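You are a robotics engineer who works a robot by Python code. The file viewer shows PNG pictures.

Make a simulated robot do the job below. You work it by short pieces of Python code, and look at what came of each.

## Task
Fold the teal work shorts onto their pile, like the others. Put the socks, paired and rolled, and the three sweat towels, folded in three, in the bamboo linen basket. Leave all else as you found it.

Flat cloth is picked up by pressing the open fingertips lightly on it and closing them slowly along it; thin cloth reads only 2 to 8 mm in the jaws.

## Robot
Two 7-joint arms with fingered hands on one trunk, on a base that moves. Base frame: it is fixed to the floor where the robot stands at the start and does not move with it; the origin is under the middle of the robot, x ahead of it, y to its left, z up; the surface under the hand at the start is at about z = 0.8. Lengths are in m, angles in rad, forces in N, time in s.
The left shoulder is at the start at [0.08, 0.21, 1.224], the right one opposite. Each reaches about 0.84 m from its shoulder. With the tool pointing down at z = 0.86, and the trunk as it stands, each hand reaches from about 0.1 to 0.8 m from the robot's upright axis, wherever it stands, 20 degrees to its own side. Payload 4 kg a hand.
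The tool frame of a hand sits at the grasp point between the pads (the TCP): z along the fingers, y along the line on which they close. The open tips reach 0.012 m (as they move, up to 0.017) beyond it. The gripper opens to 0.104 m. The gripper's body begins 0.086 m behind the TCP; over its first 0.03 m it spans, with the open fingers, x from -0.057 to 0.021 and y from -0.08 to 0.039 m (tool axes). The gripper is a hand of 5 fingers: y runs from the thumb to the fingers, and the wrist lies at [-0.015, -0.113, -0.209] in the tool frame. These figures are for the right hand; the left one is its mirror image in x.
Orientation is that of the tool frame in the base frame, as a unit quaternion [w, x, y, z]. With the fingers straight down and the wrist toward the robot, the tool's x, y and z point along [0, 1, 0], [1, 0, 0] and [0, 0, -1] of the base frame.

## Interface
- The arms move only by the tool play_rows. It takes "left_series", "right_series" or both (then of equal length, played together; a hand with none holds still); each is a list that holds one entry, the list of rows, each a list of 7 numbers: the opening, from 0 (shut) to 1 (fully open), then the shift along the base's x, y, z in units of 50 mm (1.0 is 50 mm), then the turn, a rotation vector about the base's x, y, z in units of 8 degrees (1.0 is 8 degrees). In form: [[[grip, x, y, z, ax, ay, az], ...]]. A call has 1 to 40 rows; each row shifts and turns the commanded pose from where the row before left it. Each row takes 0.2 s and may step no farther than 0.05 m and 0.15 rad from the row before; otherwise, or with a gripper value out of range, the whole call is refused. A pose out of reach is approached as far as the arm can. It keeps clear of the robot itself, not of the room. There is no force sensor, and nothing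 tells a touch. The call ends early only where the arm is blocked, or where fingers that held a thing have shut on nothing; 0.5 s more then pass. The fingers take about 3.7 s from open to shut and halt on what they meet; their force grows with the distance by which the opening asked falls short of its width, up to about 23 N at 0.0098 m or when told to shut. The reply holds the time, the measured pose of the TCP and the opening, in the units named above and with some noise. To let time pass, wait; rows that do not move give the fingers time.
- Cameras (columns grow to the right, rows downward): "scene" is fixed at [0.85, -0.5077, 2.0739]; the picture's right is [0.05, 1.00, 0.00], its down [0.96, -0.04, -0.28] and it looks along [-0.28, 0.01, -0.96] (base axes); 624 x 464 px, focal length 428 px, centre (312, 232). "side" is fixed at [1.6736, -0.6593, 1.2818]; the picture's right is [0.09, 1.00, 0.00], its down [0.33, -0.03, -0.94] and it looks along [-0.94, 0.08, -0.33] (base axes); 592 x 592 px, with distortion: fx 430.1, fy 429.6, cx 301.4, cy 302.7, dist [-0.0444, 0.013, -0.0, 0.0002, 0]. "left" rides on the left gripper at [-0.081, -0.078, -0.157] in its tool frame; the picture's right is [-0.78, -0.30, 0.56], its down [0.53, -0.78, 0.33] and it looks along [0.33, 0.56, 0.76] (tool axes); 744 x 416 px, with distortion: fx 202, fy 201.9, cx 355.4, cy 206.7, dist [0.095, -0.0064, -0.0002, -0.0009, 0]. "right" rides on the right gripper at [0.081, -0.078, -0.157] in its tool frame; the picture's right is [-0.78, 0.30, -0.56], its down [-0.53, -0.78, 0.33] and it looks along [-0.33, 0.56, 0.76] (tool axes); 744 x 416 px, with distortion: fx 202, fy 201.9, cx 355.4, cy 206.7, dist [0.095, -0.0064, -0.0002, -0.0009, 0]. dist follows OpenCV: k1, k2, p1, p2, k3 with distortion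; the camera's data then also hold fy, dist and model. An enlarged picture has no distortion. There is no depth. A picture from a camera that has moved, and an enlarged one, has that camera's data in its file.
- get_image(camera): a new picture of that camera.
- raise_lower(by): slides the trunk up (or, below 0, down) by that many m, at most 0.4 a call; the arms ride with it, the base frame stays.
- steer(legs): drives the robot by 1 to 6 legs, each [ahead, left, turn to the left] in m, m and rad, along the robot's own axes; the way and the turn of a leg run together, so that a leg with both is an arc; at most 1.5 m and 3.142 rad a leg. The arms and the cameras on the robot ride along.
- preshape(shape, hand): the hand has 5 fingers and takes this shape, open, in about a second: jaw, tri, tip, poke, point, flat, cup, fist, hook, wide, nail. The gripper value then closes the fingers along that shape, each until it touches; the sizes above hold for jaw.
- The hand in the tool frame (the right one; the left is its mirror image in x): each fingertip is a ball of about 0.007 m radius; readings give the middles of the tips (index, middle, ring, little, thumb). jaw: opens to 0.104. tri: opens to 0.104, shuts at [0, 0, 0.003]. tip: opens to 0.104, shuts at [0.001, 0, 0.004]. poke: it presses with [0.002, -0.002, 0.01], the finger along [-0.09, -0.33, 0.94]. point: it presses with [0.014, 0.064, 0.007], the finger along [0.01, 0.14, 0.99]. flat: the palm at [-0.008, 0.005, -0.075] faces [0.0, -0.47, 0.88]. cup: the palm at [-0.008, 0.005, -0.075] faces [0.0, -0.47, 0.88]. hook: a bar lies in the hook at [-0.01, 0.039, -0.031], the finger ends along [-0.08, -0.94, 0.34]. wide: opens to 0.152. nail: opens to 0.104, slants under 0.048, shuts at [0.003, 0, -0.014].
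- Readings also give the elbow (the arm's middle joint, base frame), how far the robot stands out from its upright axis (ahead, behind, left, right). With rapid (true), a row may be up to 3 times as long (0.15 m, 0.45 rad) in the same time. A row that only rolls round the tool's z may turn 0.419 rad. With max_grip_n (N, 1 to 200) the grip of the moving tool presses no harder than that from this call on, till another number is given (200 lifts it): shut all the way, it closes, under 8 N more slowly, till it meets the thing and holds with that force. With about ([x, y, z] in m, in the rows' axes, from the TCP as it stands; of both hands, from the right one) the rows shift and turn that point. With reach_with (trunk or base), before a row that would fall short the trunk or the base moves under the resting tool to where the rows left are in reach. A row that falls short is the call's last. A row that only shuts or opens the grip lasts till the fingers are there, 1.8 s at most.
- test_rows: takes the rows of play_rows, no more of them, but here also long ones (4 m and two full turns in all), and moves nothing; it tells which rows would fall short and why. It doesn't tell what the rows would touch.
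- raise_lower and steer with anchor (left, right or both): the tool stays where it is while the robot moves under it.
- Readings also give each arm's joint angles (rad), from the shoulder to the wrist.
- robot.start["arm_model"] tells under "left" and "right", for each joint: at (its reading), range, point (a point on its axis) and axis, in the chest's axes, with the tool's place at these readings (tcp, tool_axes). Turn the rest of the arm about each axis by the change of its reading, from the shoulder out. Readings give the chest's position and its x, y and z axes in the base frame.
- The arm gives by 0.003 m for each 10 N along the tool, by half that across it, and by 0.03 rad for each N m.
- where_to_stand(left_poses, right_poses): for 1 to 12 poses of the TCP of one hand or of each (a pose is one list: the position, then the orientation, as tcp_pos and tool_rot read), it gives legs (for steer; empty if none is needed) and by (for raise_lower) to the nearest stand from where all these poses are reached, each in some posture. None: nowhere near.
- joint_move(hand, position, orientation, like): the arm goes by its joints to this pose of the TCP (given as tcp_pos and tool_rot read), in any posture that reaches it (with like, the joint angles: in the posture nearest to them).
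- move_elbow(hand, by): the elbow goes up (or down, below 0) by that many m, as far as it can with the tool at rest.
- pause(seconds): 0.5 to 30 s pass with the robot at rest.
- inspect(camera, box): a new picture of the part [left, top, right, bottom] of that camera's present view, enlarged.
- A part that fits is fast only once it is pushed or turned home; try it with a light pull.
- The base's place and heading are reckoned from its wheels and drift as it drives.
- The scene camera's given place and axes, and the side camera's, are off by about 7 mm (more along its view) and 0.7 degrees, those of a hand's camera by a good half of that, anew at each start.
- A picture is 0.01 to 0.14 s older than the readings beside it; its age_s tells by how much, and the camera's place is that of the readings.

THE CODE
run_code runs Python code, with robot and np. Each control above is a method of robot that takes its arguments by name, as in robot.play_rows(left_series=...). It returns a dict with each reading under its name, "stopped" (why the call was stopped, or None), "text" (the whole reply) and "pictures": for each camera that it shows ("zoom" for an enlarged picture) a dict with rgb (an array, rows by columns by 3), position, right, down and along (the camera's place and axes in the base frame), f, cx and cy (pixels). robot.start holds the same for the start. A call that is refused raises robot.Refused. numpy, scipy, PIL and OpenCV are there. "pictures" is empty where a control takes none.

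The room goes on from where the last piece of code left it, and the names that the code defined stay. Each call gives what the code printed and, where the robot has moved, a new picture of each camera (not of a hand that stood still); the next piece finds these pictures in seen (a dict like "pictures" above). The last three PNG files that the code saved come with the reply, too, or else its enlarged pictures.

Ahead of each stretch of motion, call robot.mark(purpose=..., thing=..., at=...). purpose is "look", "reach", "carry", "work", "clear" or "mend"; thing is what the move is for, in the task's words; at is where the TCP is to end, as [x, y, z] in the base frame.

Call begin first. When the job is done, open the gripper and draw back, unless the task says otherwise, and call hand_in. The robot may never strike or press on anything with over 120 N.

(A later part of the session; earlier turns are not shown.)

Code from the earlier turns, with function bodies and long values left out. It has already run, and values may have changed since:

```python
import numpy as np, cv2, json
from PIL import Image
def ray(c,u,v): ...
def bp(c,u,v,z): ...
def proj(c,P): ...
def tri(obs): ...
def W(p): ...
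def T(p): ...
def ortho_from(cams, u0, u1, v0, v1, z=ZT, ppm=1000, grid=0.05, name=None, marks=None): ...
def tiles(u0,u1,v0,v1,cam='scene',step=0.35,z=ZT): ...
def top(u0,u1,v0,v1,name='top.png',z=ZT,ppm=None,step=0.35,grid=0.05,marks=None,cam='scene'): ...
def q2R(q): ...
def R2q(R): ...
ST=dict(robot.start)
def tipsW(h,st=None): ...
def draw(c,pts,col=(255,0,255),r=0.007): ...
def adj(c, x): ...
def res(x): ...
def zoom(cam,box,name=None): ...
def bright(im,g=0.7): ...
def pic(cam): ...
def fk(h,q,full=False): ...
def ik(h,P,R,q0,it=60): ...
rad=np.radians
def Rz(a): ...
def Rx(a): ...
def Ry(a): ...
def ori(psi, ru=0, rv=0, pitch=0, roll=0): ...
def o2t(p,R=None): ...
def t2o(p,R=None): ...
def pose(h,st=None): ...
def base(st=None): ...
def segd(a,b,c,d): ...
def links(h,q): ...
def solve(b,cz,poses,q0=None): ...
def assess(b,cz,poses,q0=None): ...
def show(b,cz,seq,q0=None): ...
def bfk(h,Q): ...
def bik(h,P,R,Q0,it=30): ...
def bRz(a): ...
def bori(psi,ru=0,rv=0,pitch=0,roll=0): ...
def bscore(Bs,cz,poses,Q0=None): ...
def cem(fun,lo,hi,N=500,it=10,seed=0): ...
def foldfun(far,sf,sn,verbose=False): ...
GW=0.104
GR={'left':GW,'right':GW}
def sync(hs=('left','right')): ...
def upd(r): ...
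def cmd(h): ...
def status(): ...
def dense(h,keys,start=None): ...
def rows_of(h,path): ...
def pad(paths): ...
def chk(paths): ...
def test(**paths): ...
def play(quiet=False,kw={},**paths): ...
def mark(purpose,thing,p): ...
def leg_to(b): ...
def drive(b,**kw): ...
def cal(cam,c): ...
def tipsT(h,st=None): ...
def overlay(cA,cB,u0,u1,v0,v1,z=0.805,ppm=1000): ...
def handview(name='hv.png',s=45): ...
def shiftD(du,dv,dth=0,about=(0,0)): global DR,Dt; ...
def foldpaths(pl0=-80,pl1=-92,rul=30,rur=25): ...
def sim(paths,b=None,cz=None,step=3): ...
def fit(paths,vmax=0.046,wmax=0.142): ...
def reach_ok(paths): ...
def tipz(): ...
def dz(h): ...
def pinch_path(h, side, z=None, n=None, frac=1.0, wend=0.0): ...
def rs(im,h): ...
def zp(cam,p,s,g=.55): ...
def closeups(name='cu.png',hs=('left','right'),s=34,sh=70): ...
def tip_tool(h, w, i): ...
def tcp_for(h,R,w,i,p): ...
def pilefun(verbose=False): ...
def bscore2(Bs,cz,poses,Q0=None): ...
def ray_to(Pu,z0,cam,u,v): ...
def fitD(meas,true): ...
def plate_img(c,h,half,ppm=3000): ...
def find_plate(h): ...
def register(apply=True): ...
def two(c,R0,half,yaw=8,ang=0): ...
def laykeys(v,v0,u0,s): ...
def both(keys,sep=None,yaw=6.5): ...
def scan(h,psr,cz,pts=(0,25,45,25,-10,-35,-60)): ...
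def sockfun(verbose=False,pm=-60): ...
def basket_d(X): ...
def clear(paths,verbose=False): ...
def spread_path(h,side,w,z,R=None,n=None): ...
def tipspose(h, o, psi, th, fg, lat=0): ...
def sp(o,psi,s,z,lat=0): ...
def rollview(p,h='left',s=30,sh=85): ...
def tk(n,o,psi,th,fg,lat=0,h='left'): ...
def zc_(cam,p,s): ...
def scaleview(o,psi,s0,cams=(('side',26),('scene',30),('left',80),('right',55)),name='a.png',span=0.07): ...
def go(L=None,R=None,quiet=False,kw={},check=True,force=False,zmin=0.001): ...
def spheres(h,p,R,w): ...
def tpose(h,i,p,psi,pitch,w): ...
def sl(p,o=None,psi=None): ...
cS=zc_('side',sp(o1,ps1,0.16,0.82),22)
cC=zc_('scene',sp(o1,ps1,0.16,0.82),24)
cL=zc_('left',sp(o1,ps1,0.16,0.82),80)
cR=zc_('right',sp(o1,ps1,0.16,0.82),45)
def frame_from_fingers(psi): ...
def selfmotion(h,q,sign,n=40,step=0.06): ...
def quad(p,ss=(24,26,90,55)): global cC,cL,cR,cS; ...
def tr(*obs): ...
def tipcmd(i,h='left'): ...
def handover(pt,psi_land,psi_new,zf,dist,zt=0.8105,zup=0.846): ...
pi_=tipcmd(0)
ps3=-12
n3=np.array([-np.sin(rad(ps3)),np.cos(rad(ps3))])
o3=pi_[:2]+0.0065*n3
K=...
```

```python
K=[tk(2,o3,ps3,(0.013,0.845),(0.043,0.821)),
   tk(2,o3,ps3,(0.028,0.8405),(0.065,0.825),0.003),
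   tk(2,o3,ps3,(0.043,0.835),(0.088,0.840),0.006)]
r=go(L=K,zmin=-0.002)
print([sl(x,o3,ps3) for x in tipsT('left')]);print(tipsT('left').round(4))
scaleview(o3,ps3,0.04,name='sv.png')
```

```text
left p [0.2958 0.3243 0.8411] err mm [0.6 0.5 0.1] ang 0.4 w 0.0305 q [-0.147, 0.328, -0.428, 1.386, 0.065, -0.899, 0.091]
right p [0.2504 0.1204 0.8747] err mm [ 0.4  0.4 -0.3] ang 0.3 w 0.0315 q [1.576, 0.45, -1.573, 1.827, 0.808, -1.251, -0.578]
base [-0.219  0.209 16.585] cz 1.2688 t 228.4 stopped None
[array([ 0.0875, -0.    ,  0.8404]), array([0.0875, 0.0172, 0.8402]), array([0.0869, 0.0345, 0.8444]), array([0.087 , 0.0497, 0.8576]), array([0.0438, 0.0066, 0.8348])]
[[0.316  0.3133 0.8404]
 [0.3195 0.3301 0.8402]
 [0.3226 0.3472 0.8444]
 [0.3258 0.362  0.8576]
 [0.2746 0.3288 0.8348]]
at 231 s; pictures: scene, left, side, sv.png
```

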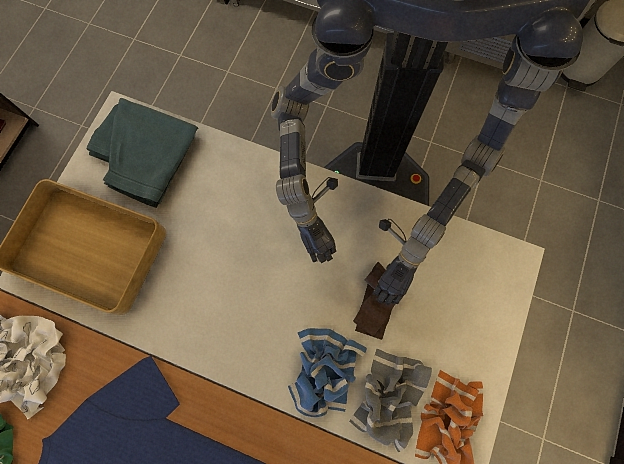

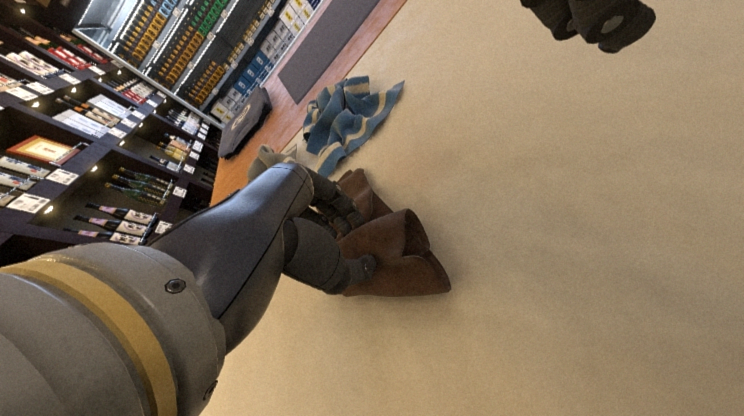

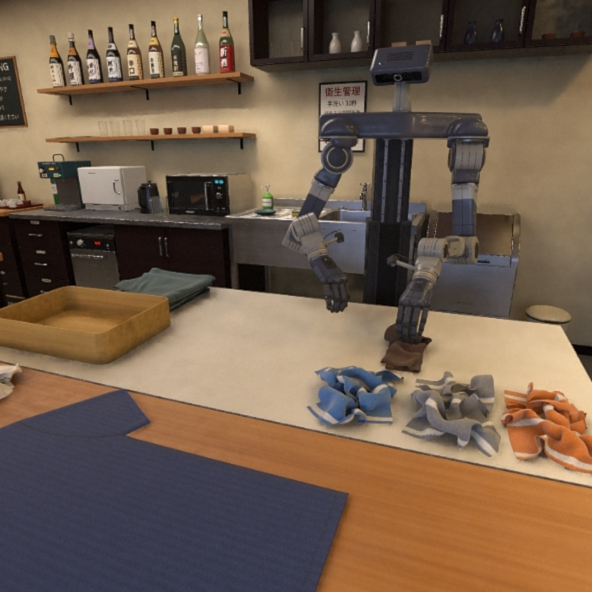

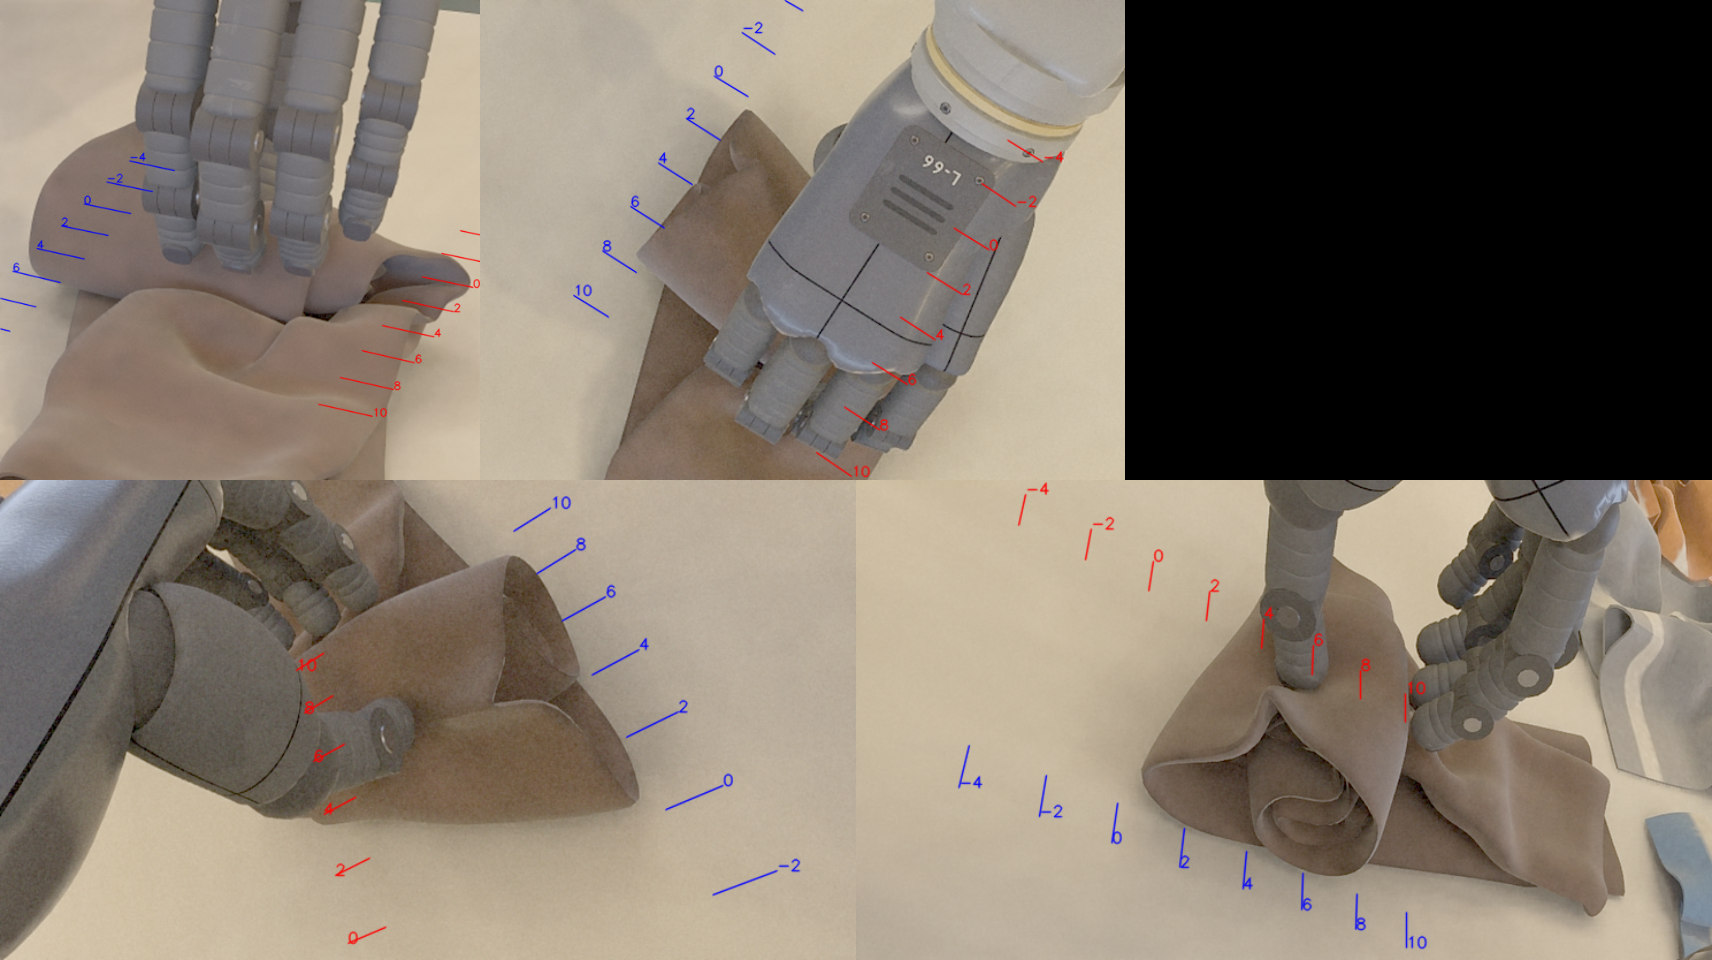

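```python
quad(sp(o3,ps3,0.05,0.82),(26,30,100,60))
top(0.15,0.5,0.18,0.46,'t.png',ppm=2400,grid=0.02)
```

```text
at 239 s; pictures: a.png, b.png, t.png
```

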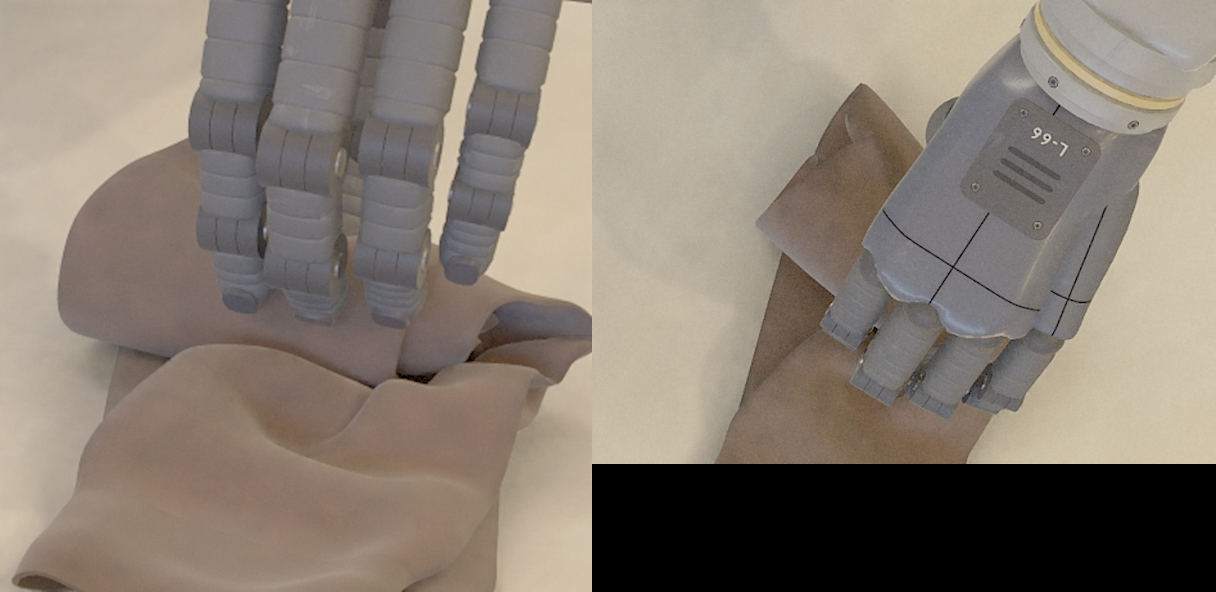

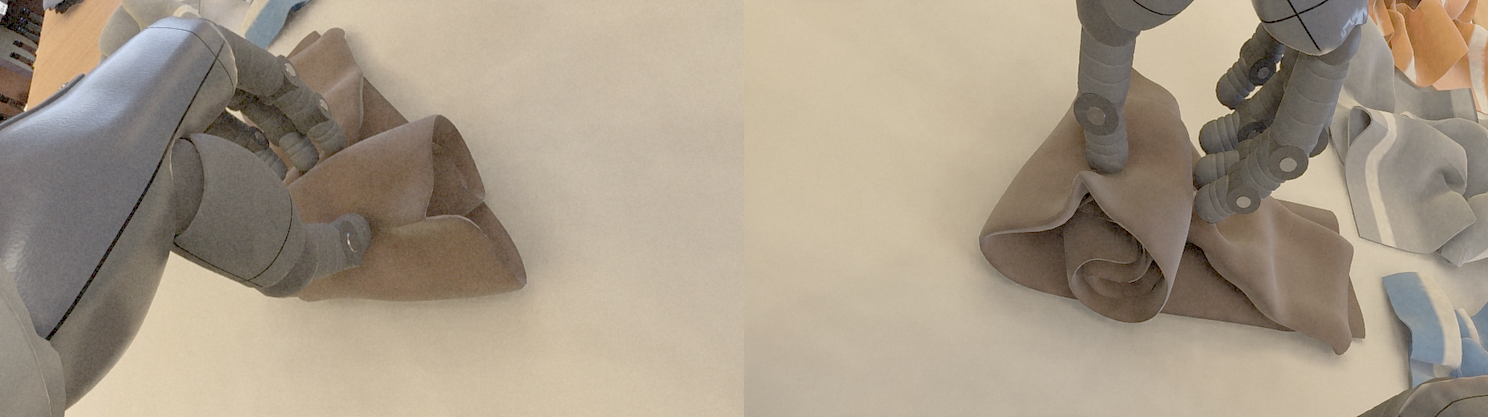

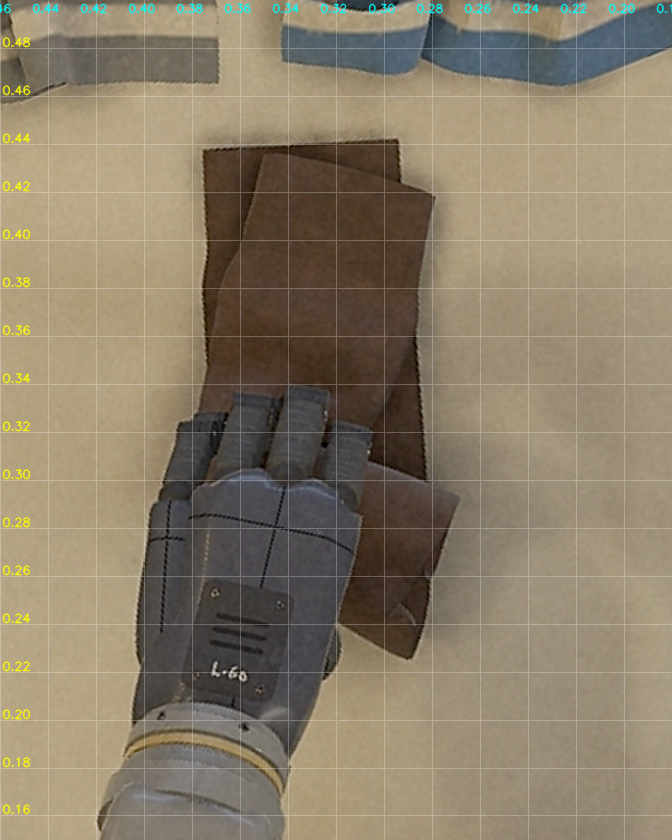

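```python
K=handover(np.array([0.2745,0.3285,0.8355]),-8,-2,0.836,0.069,zup=0.852)
r=go(L=K,zmin=-0.002)
o4=frame_from_fingers(-2);ps4=-2;print(o4)
scaleview(o4,ps4,-0.01,name='sv.png')
```

```text
[0.274  0.3285 0.8352] [0.3151 0.3324 0.8515] 0.028
[0.2745 0.3285 0.8355] [0.2974 0.3364 0.8437] 0.008
[0.2745 0.3285 0.8355] [0.2959 0.3366 0.8363] 0.005
[0.261  0.3286 0.849 ] [0.2959 0.3366 0.836 ] 0.021
[0.2385 0.3276 0.852 ] [0.2959 0.3366 0.836 ] 0.044
[0.2265 0.328  0.828 ] [0.2959 0.3366 0.836 ] 0.054
[0.2285 0.328  0.8105] [0.2959 0.3366 0.836 ] 0.057
left p [0.261  0.327  0.8268] err mm [0.1 0.2 0.1] ang 0.1 w 0.0568 q [-0.185, 0.042, -0.414, 1.501, -0.426, -0.574, 0.522]
right p [0.2503 0.1205 0.8748] err mm [ 0.3  0.5 -0.2] ang 0.3 w 0.0315 q [1.574, 0.45, -1.571, 1.827, 0.808, -1.25, -0.576]
base [-0.219  0.209 16.585] cz 1.2688 t 243.1 stopped None
[0.2955 0.3256]
at 243 s; pictures: scene, left, side, sv.png
```

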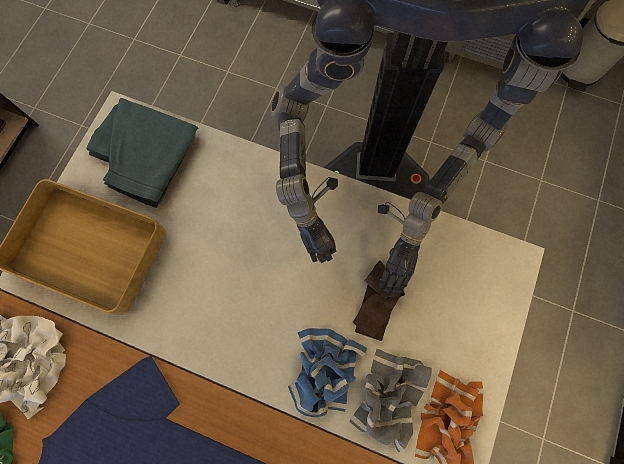

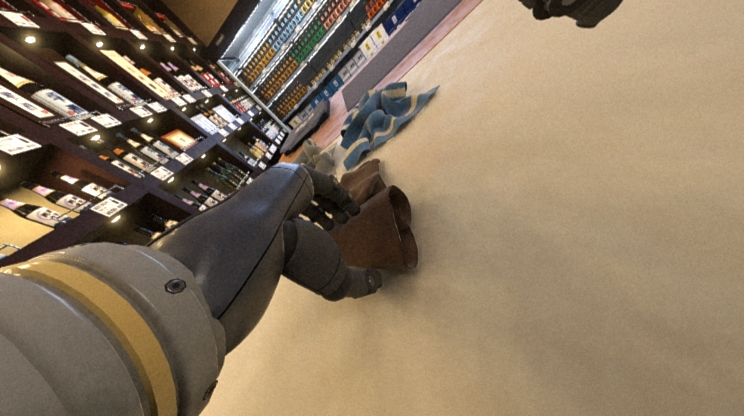

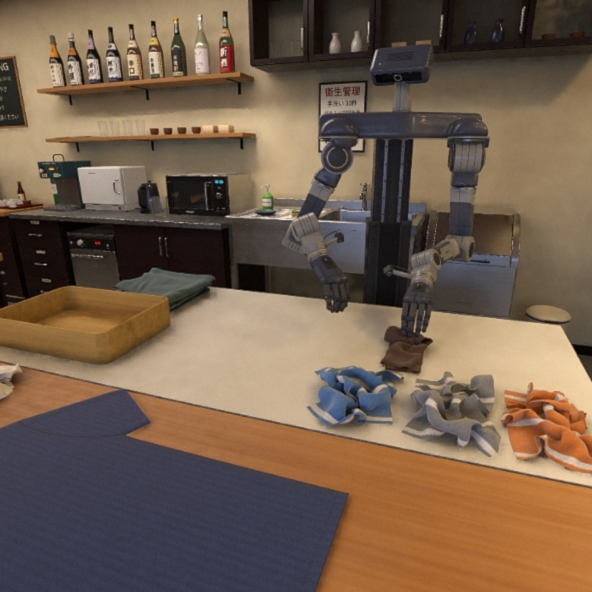

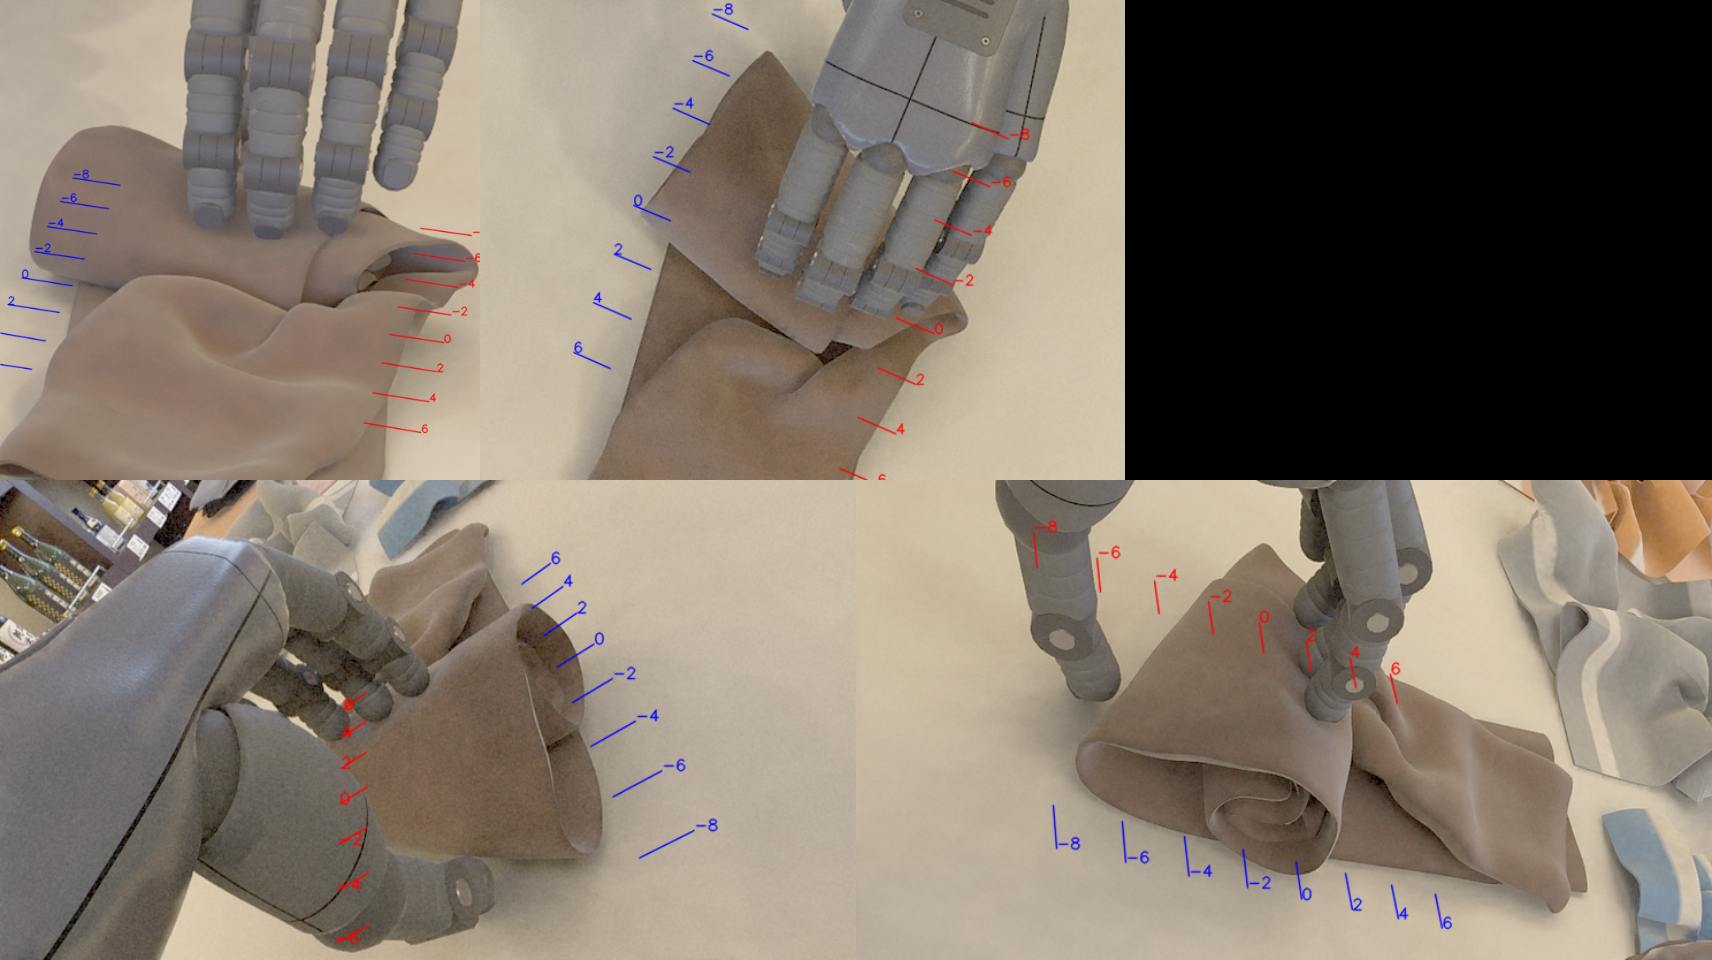

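```python
def sh(a,d): return (a[0]+d,a[1])
K=[tk(2,o4,ps4,(-0.050,0.8090),(0,0.836)),
   tk(2,o4,ps4,(-0.039,0.819),(0.007,0.835)),
   tk(3,o4,ps4,sh((-0.021,0.836),-0.004),sh((0.020,0.830),-0.004)),
   tk(3,o4,ps4,sh((0.000,0.850),-0.025),sh((0.035,0.8235),-0.025)),
   tk(2,o4,ps4,sh((0.014,0.854),-0.045),sh((0.043,0.8235),-0.045))]
print([round(k[3],3) for k in K])
mark('work','socks',K[-1][1])
r=go(L=K,zmin=-0.002)
print([sl(x,o4,ps4) for x in tipsT('left')])
scaleview(o4,ps4,-0.02,name='sv.png')
```

```text
[np.float64(0.042), np.float64(0.034), np.float64(0.026), np.float64(0.029), np.float64(0.027)]
left p [0.2815 0.3264 0.8411] err mm [ 0.1  0.3 -0.1] ang 0.5 w 0.0276 q [-0.422, 1.121, -0.305, 0.229, 0.304, -1.473, 0.159]
right p [0.2507 0.1202 0.8746] err mm [ 0.7  0.2 -0.4] ang 0.3 w 0.0315 q [1.581, 0.45, -1.574, 1.831, 0.806, -1.251, -0.578]
base [-0.219  0.209 16.585] cz 1.2688 t 247.3 stopped None
[array([-0.0028, -0.0056,  0.8241]), array([-0.0023,  0.0116,  0.8241]), array([0.0006, 0.0288, 0.8256]), array([0.012 , 0.0433, 0.8332]), array([-0.0309,  0.0012,  0.8545])]
at 247 s; pictures: scene, left, side, sv.png
```

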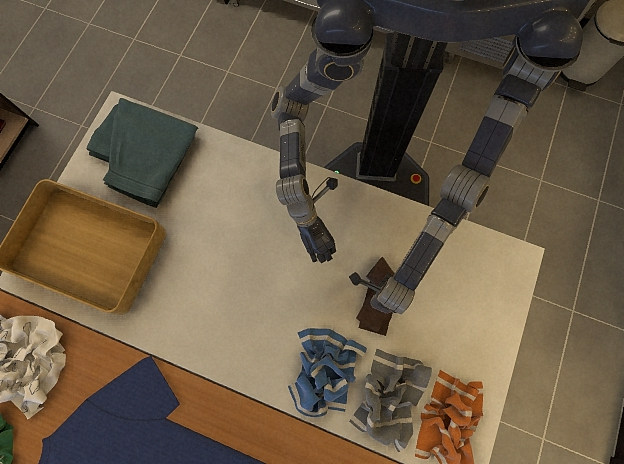

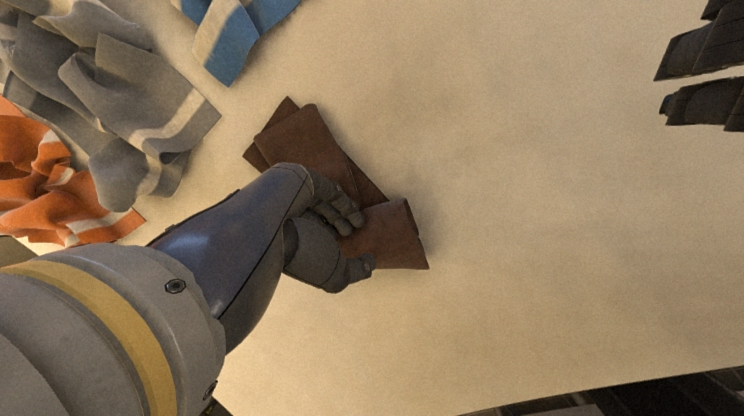

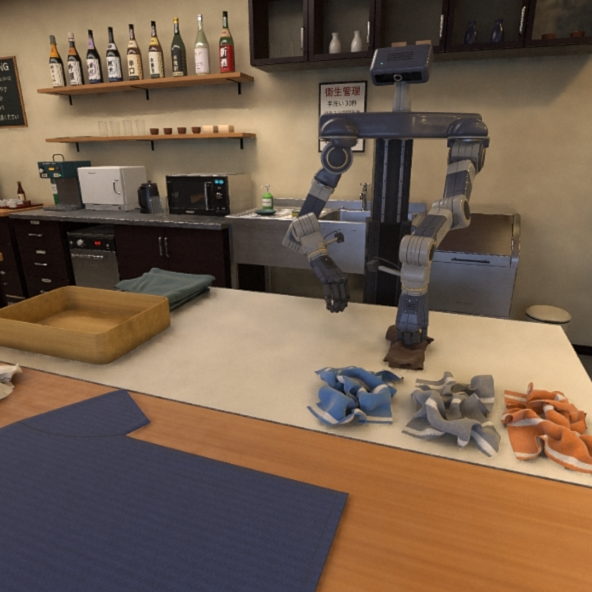

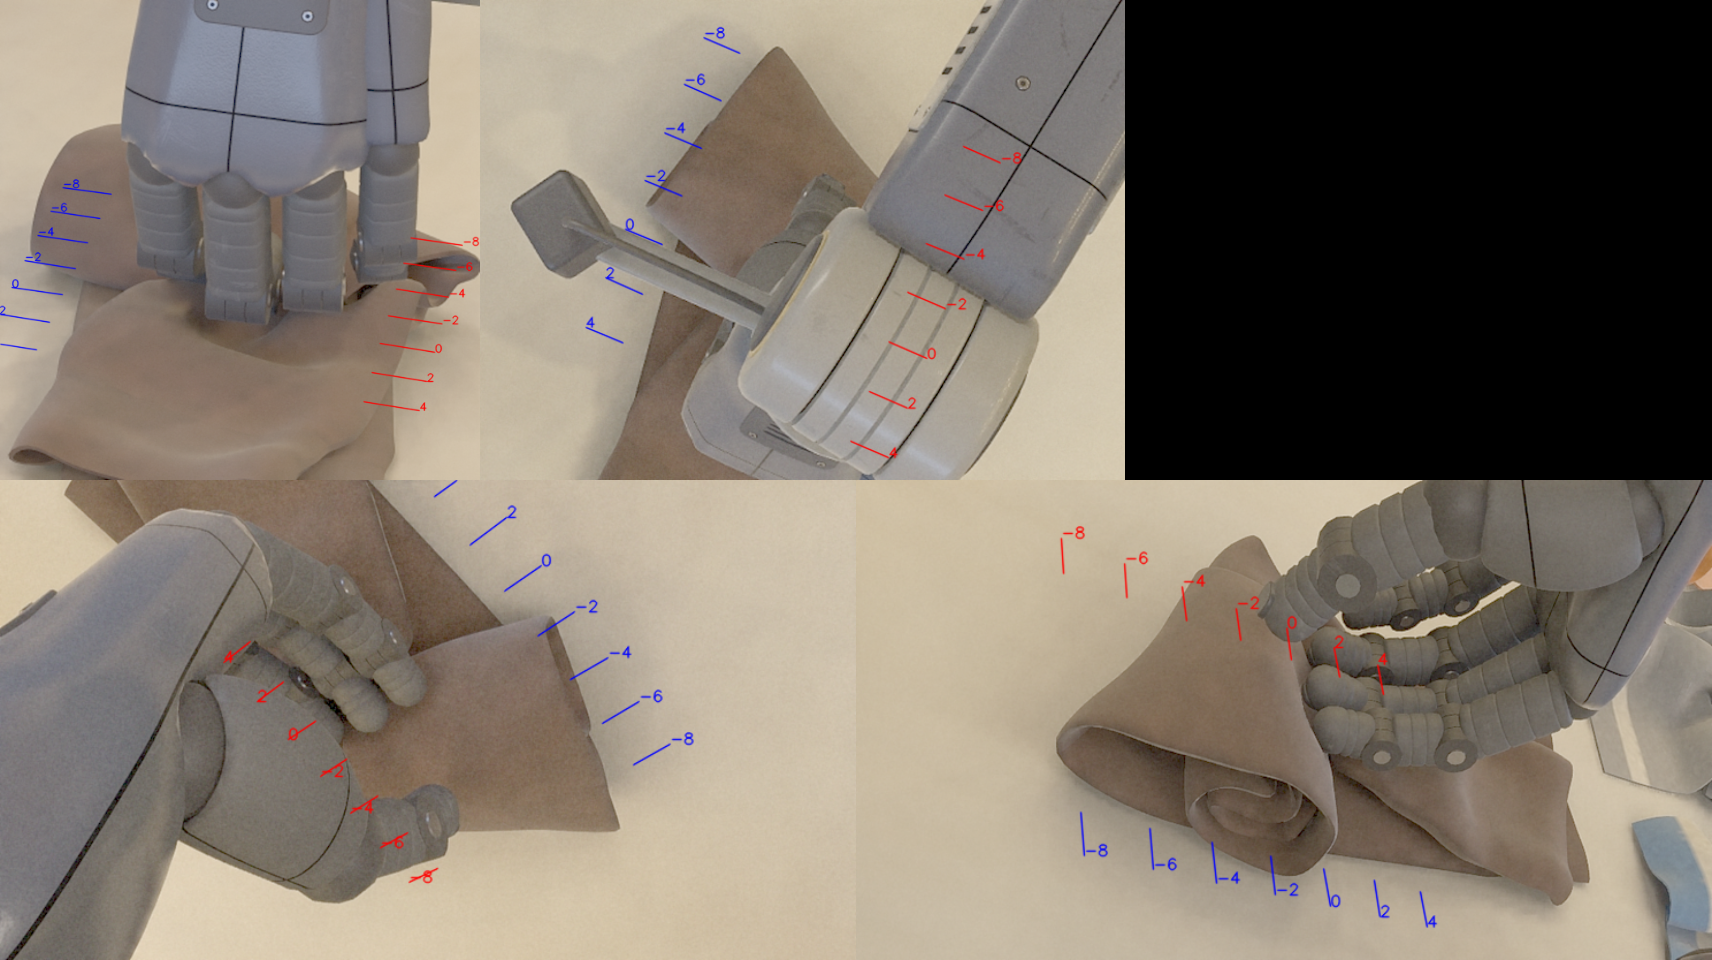

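```python
Rf=ori(0,pitch=28)
L=[(3,cmd('left')[0]+[0.012,0,0.035],ori(0,pitch=-35),0.04),(8,[0.21,0.30,0.885],Rf,0.06),(4,[0.19,0.297,0.772],Rf,None),(10,[0.41,0.30,0.772],Rf,None)]
P=fit({'left':dense('left',L)});print(reach_ok(P));sim(P)
top(0.15,0.5,0.18,0.46,'t.png',ppm=2400,grid=0.02)
```

```text
True
2 {'left': (0.0, 0.44, 5.0, 0.65, 1.08)}
5 {'left': (0.0, 0.56, 5.0, 1.29, 1.01)}
8 {'left': (0.0, 0.9, 3.0, 1.67, 0.97)}
11 {'left': (0.0, 0.81, 3.0, 1.75, 0.97)}
14 {'left': (0.0, 0.96, 1.0, 1.47, 0.98)}
17 {'left': (0.0, 1.01, 1.0, 1.38, 0.97)}
20 {'left': (0.0, 1.18, 1.0, 1.26, 0.97)}
23 {'left': (0.0, 0.93, 3.0, 0.96, 0.98)}
25 {'left': (0.0, 0.52, 3.0, 0.55, 1.02)}
at 247 s; pictures: scene, side, t.png
```

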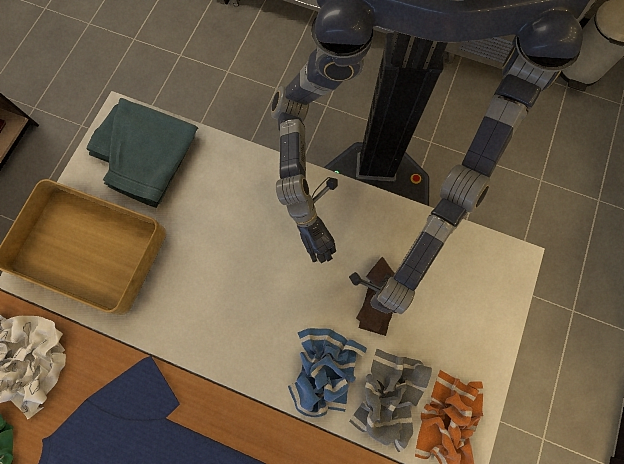

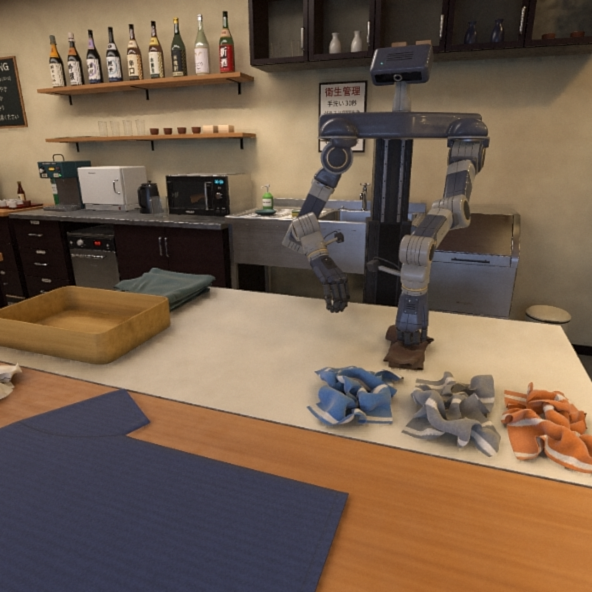

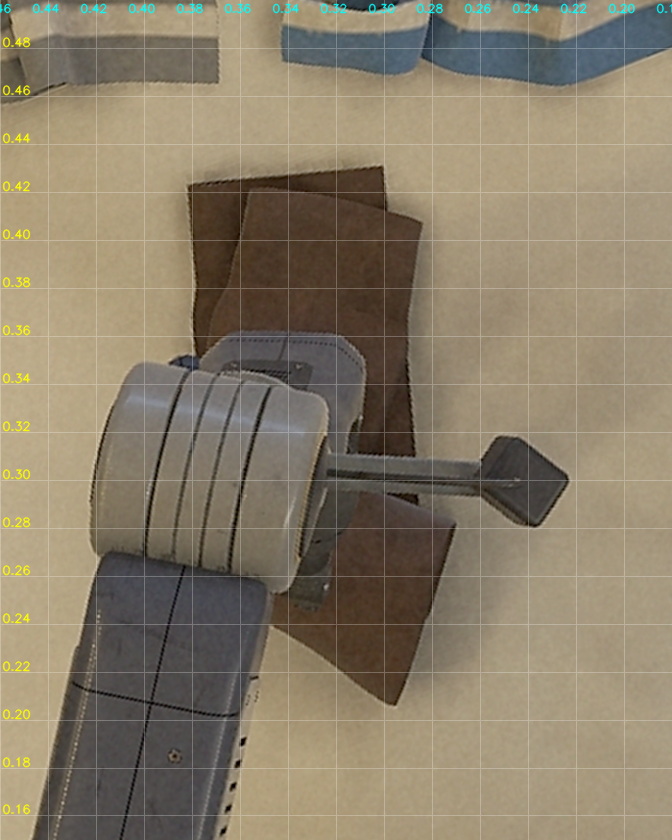

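```python
mark('reach','socks',[0.2,0.30,0.875])
L=[(2,cmd('left')[0]+[0.012,0,0.012],ori(-2,pitch=-40),0.036),(3,[0.285,0.32,0.875],ori(-2,pitch=-15),0.05),(5,[0.205,0.30,0.88],Rf,0.07)]
r=go(L=L,zmin=-0.002)
r=robot.preshape(shape='flat',hand='left');upd(r);GR['left']=GW
print(ST['left_fingertips'],ST['left_grip_width']);print(tipsT('left').round(4));status()
scaleview(o4,ps4,-0.02,name='sv.png',cams=(('side',40),('scene',45),('left',110),('right',90)))
```

```text
left p [0.2042 0.3006 0.8799] err mm [-0.8  0.6 -0.1] ang 0.3 w 0.0703 q [-0.192, -0.161, -0.532, 1.763, -0.764, -0.642, 0.764]
right p [0.2513 0.1207 0.8742] err mm [ 1.3  0.7 -0.8] ang 0.3 w 0.0315 q [1.574, 0.45, -1.571, 1.822, 0.808, -1.248, -0.579]
base [-0.219  0.209 16.585] cz 1.2699 t 250.1 stopped None
[[-0.0112, 0.0919, -0.0199], [0.011, 0.1044, -0.0162], [0.0321, 0.0948, -0.0205], [0.0538, 0.0703, -0.0301], [-0.0463, 0.0513, -0.0448]] 0.096
[[0.2757 0.2893 0.9406]
 [0.2885 0.3115 0.9433]
 [0.278  0.3326 0.9428]
 [0.2518 0.3543 0.94  ]
 [0.2282 0.2541 0.9433]]
left p [0.2038 0.3009 0.8801] err mm [-1.2  0.9  0.1] ang 0.4 w 0.096 q [-0.192, -0.161, -0.532, 1.763, -0.764, -0.644, 0.763]
right p [0.2505 0.1205 0.8746] err mm [ 0.5  0.5 -0.4] ang 0.3 w 0.0315 q [1.576, 0.449, -1.573, 1.824, 0.806, -1.248, -0.579]
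base [-0.219  0.209 16.585] cz 1.2699 t 251.0 stopped None
at 251 s; pictures: scene, left, side, sv.png
```

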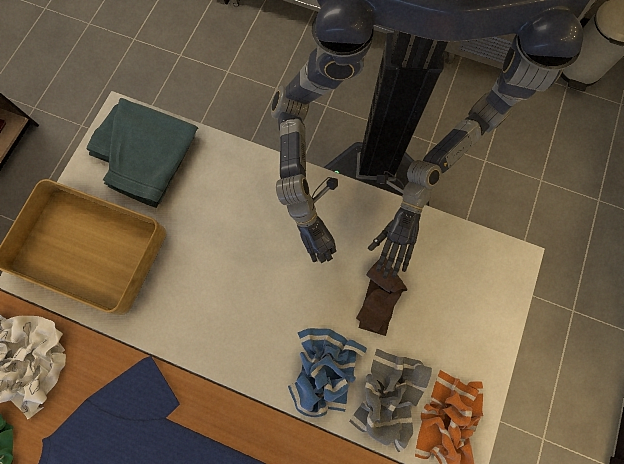

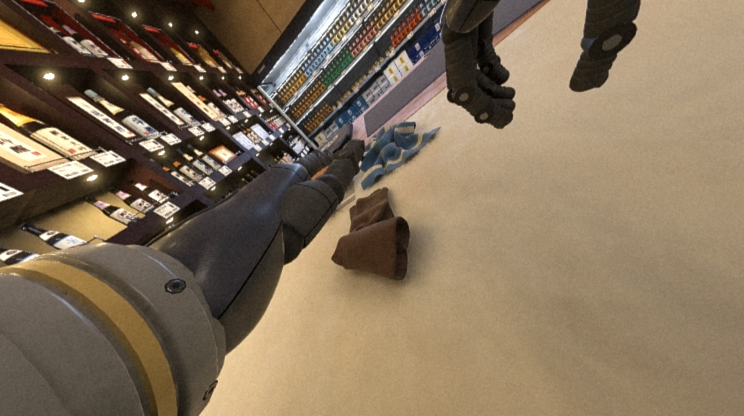

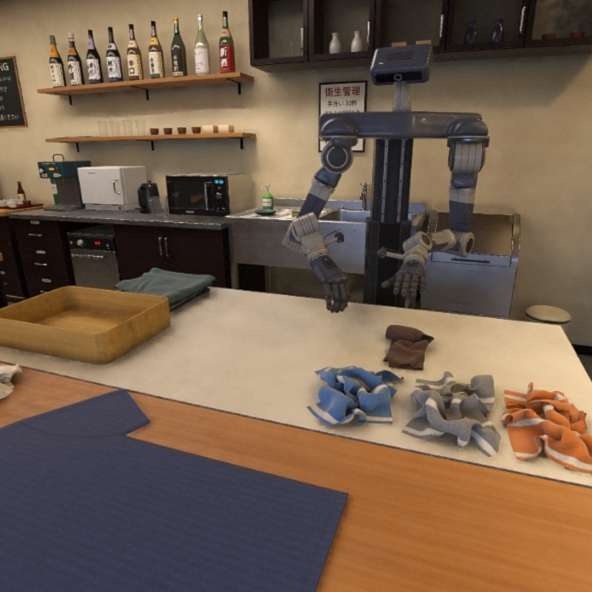

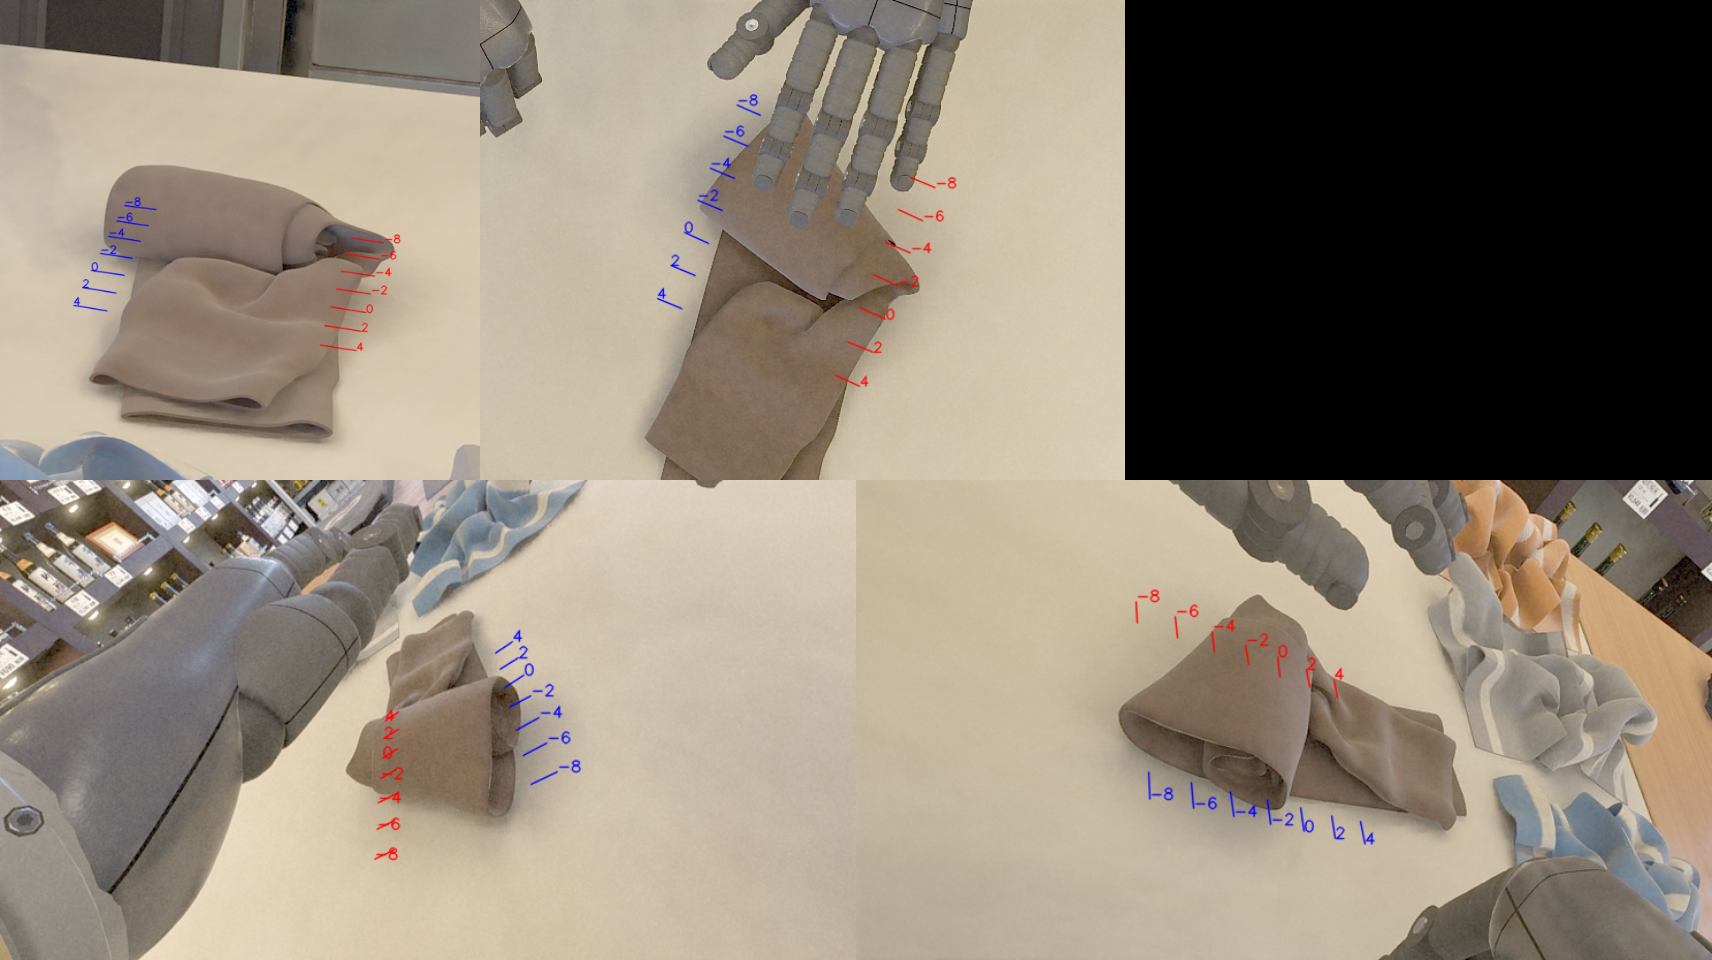

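```python
c=pic('right');im=bright(c['rgb'],.5)
p0=pose('left')[0]
cz_=zc_('right',[0.21,0.29,0.93],130);im2=bright(cz_['rgb'],.5).copy()
for z in(0.92,0.93,0.94,0.95,0.96):
    for u in np.arange(0.12,0.30,0.02):
        q=proj(cz_,W([u,0.289,z]));cv2.circle(im2,tuple(map(int,q)),2,(255,0,0) if z!=0.94 else (0,255,0),-1)
cs_=zc_('side',[0.21,0.30,0.94],35)
Image.fromarray(np.vstack([im,im2[:416]])).save('a.png');Image.fromarray(bright(cs_['rgb'],.5)).save('b.png')
top(0.15,0.5,0.18,0.46,'t.png',ppm=2400,grid=0.02,z=0.82)
```

```text
at 251 s; pictures: a.png, b.png, t.png
```

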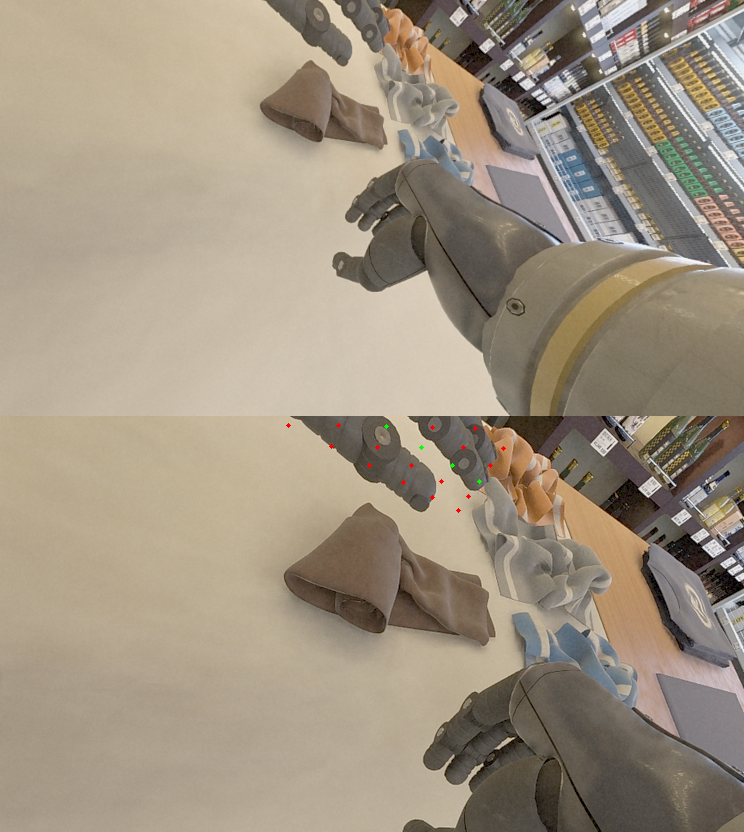

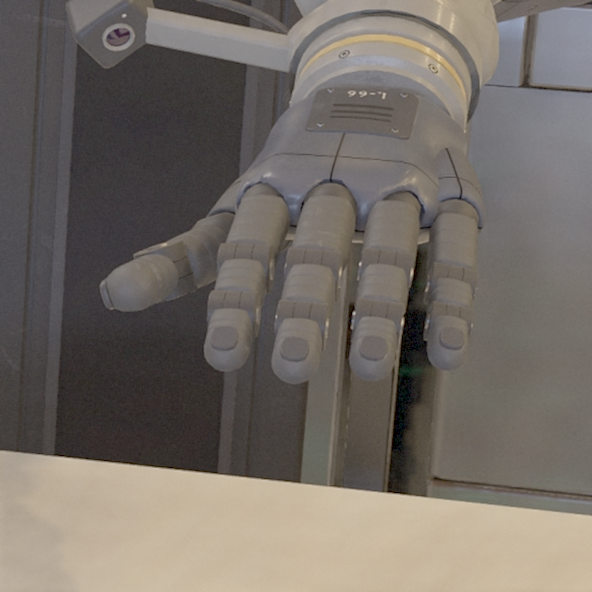

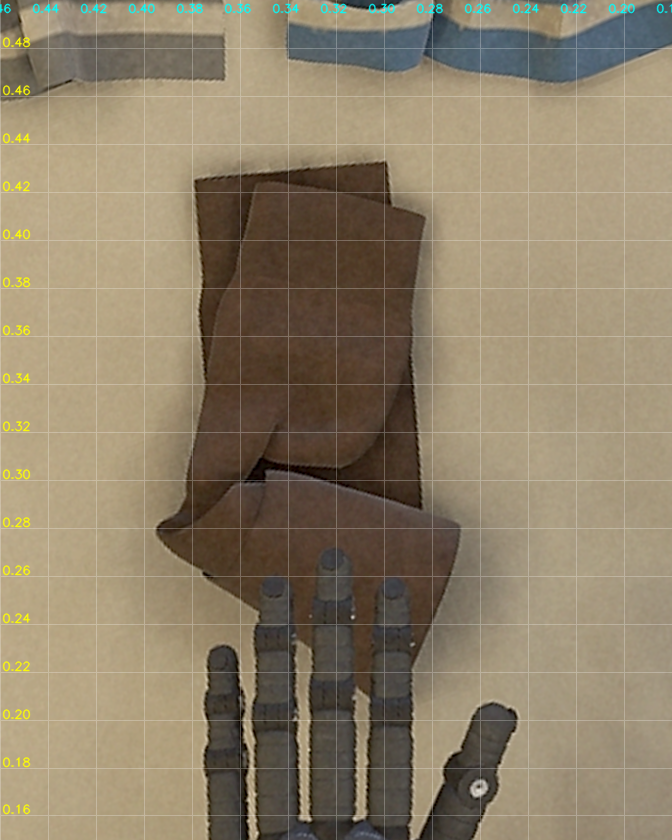

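```python
cS=zc_('side',[0.21,0.30,0.95],30);cC=zc_('scene',[0.21,0.30,0.95],36)
Image.fromarray(np.hstack([bright(cS['rgb'],.5),np.pad(bright(cC['rgb'],.5),((0,128),(0,0),(0,0)))])).save('a.png')
```

```text
at 251 s; pictures: a.png
```

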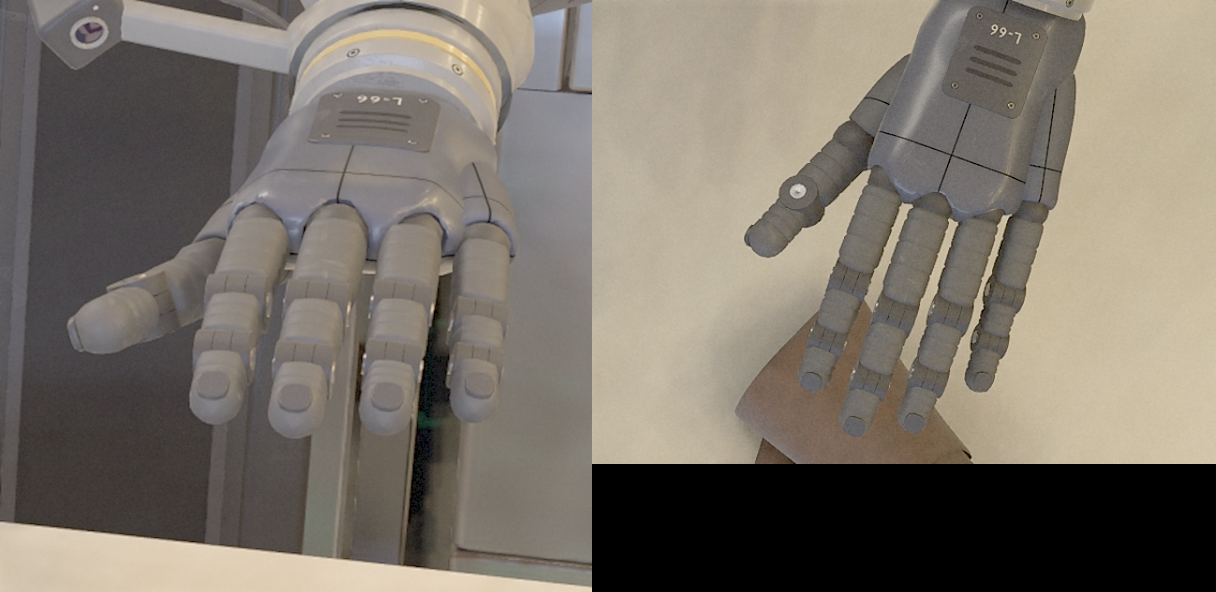

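```python
for n,a,b in (('nail',(295,397),(854,424)),('DIP top',(303,347),(872,378)),('PIP top',(318,292),(896,313)),('root top',(338,204),(934,194)),('cross',(346,173),(951,154)),('thumb IP',(150,280),(797,191))):
    print(n,tr((cS,*a),(cC,b[0]-592,b[1])))
```

```text
nail (array([0.2948, 0.3088, 0.9482]), [0.0004, 0.0004])
DIP top (array([0.276 , 0.3084, 0.9563]), [0.0, 0.0])
PIP top (array([0.2486, 0.3083, 0.9636]), [0.0002, 0.0002])
root top (array([0.1985, 0.3064, 0.9749]), [0.001, 0.001])
cross (array([0.1814, 0.3067, 0.9795]), [0.0006, 0.0006])
thumb IP (array([0.2106, 0.2564, 0.9513]), [0.0026, 0.0026])
at 251 s; pictures: none, as the robot has not moved
```

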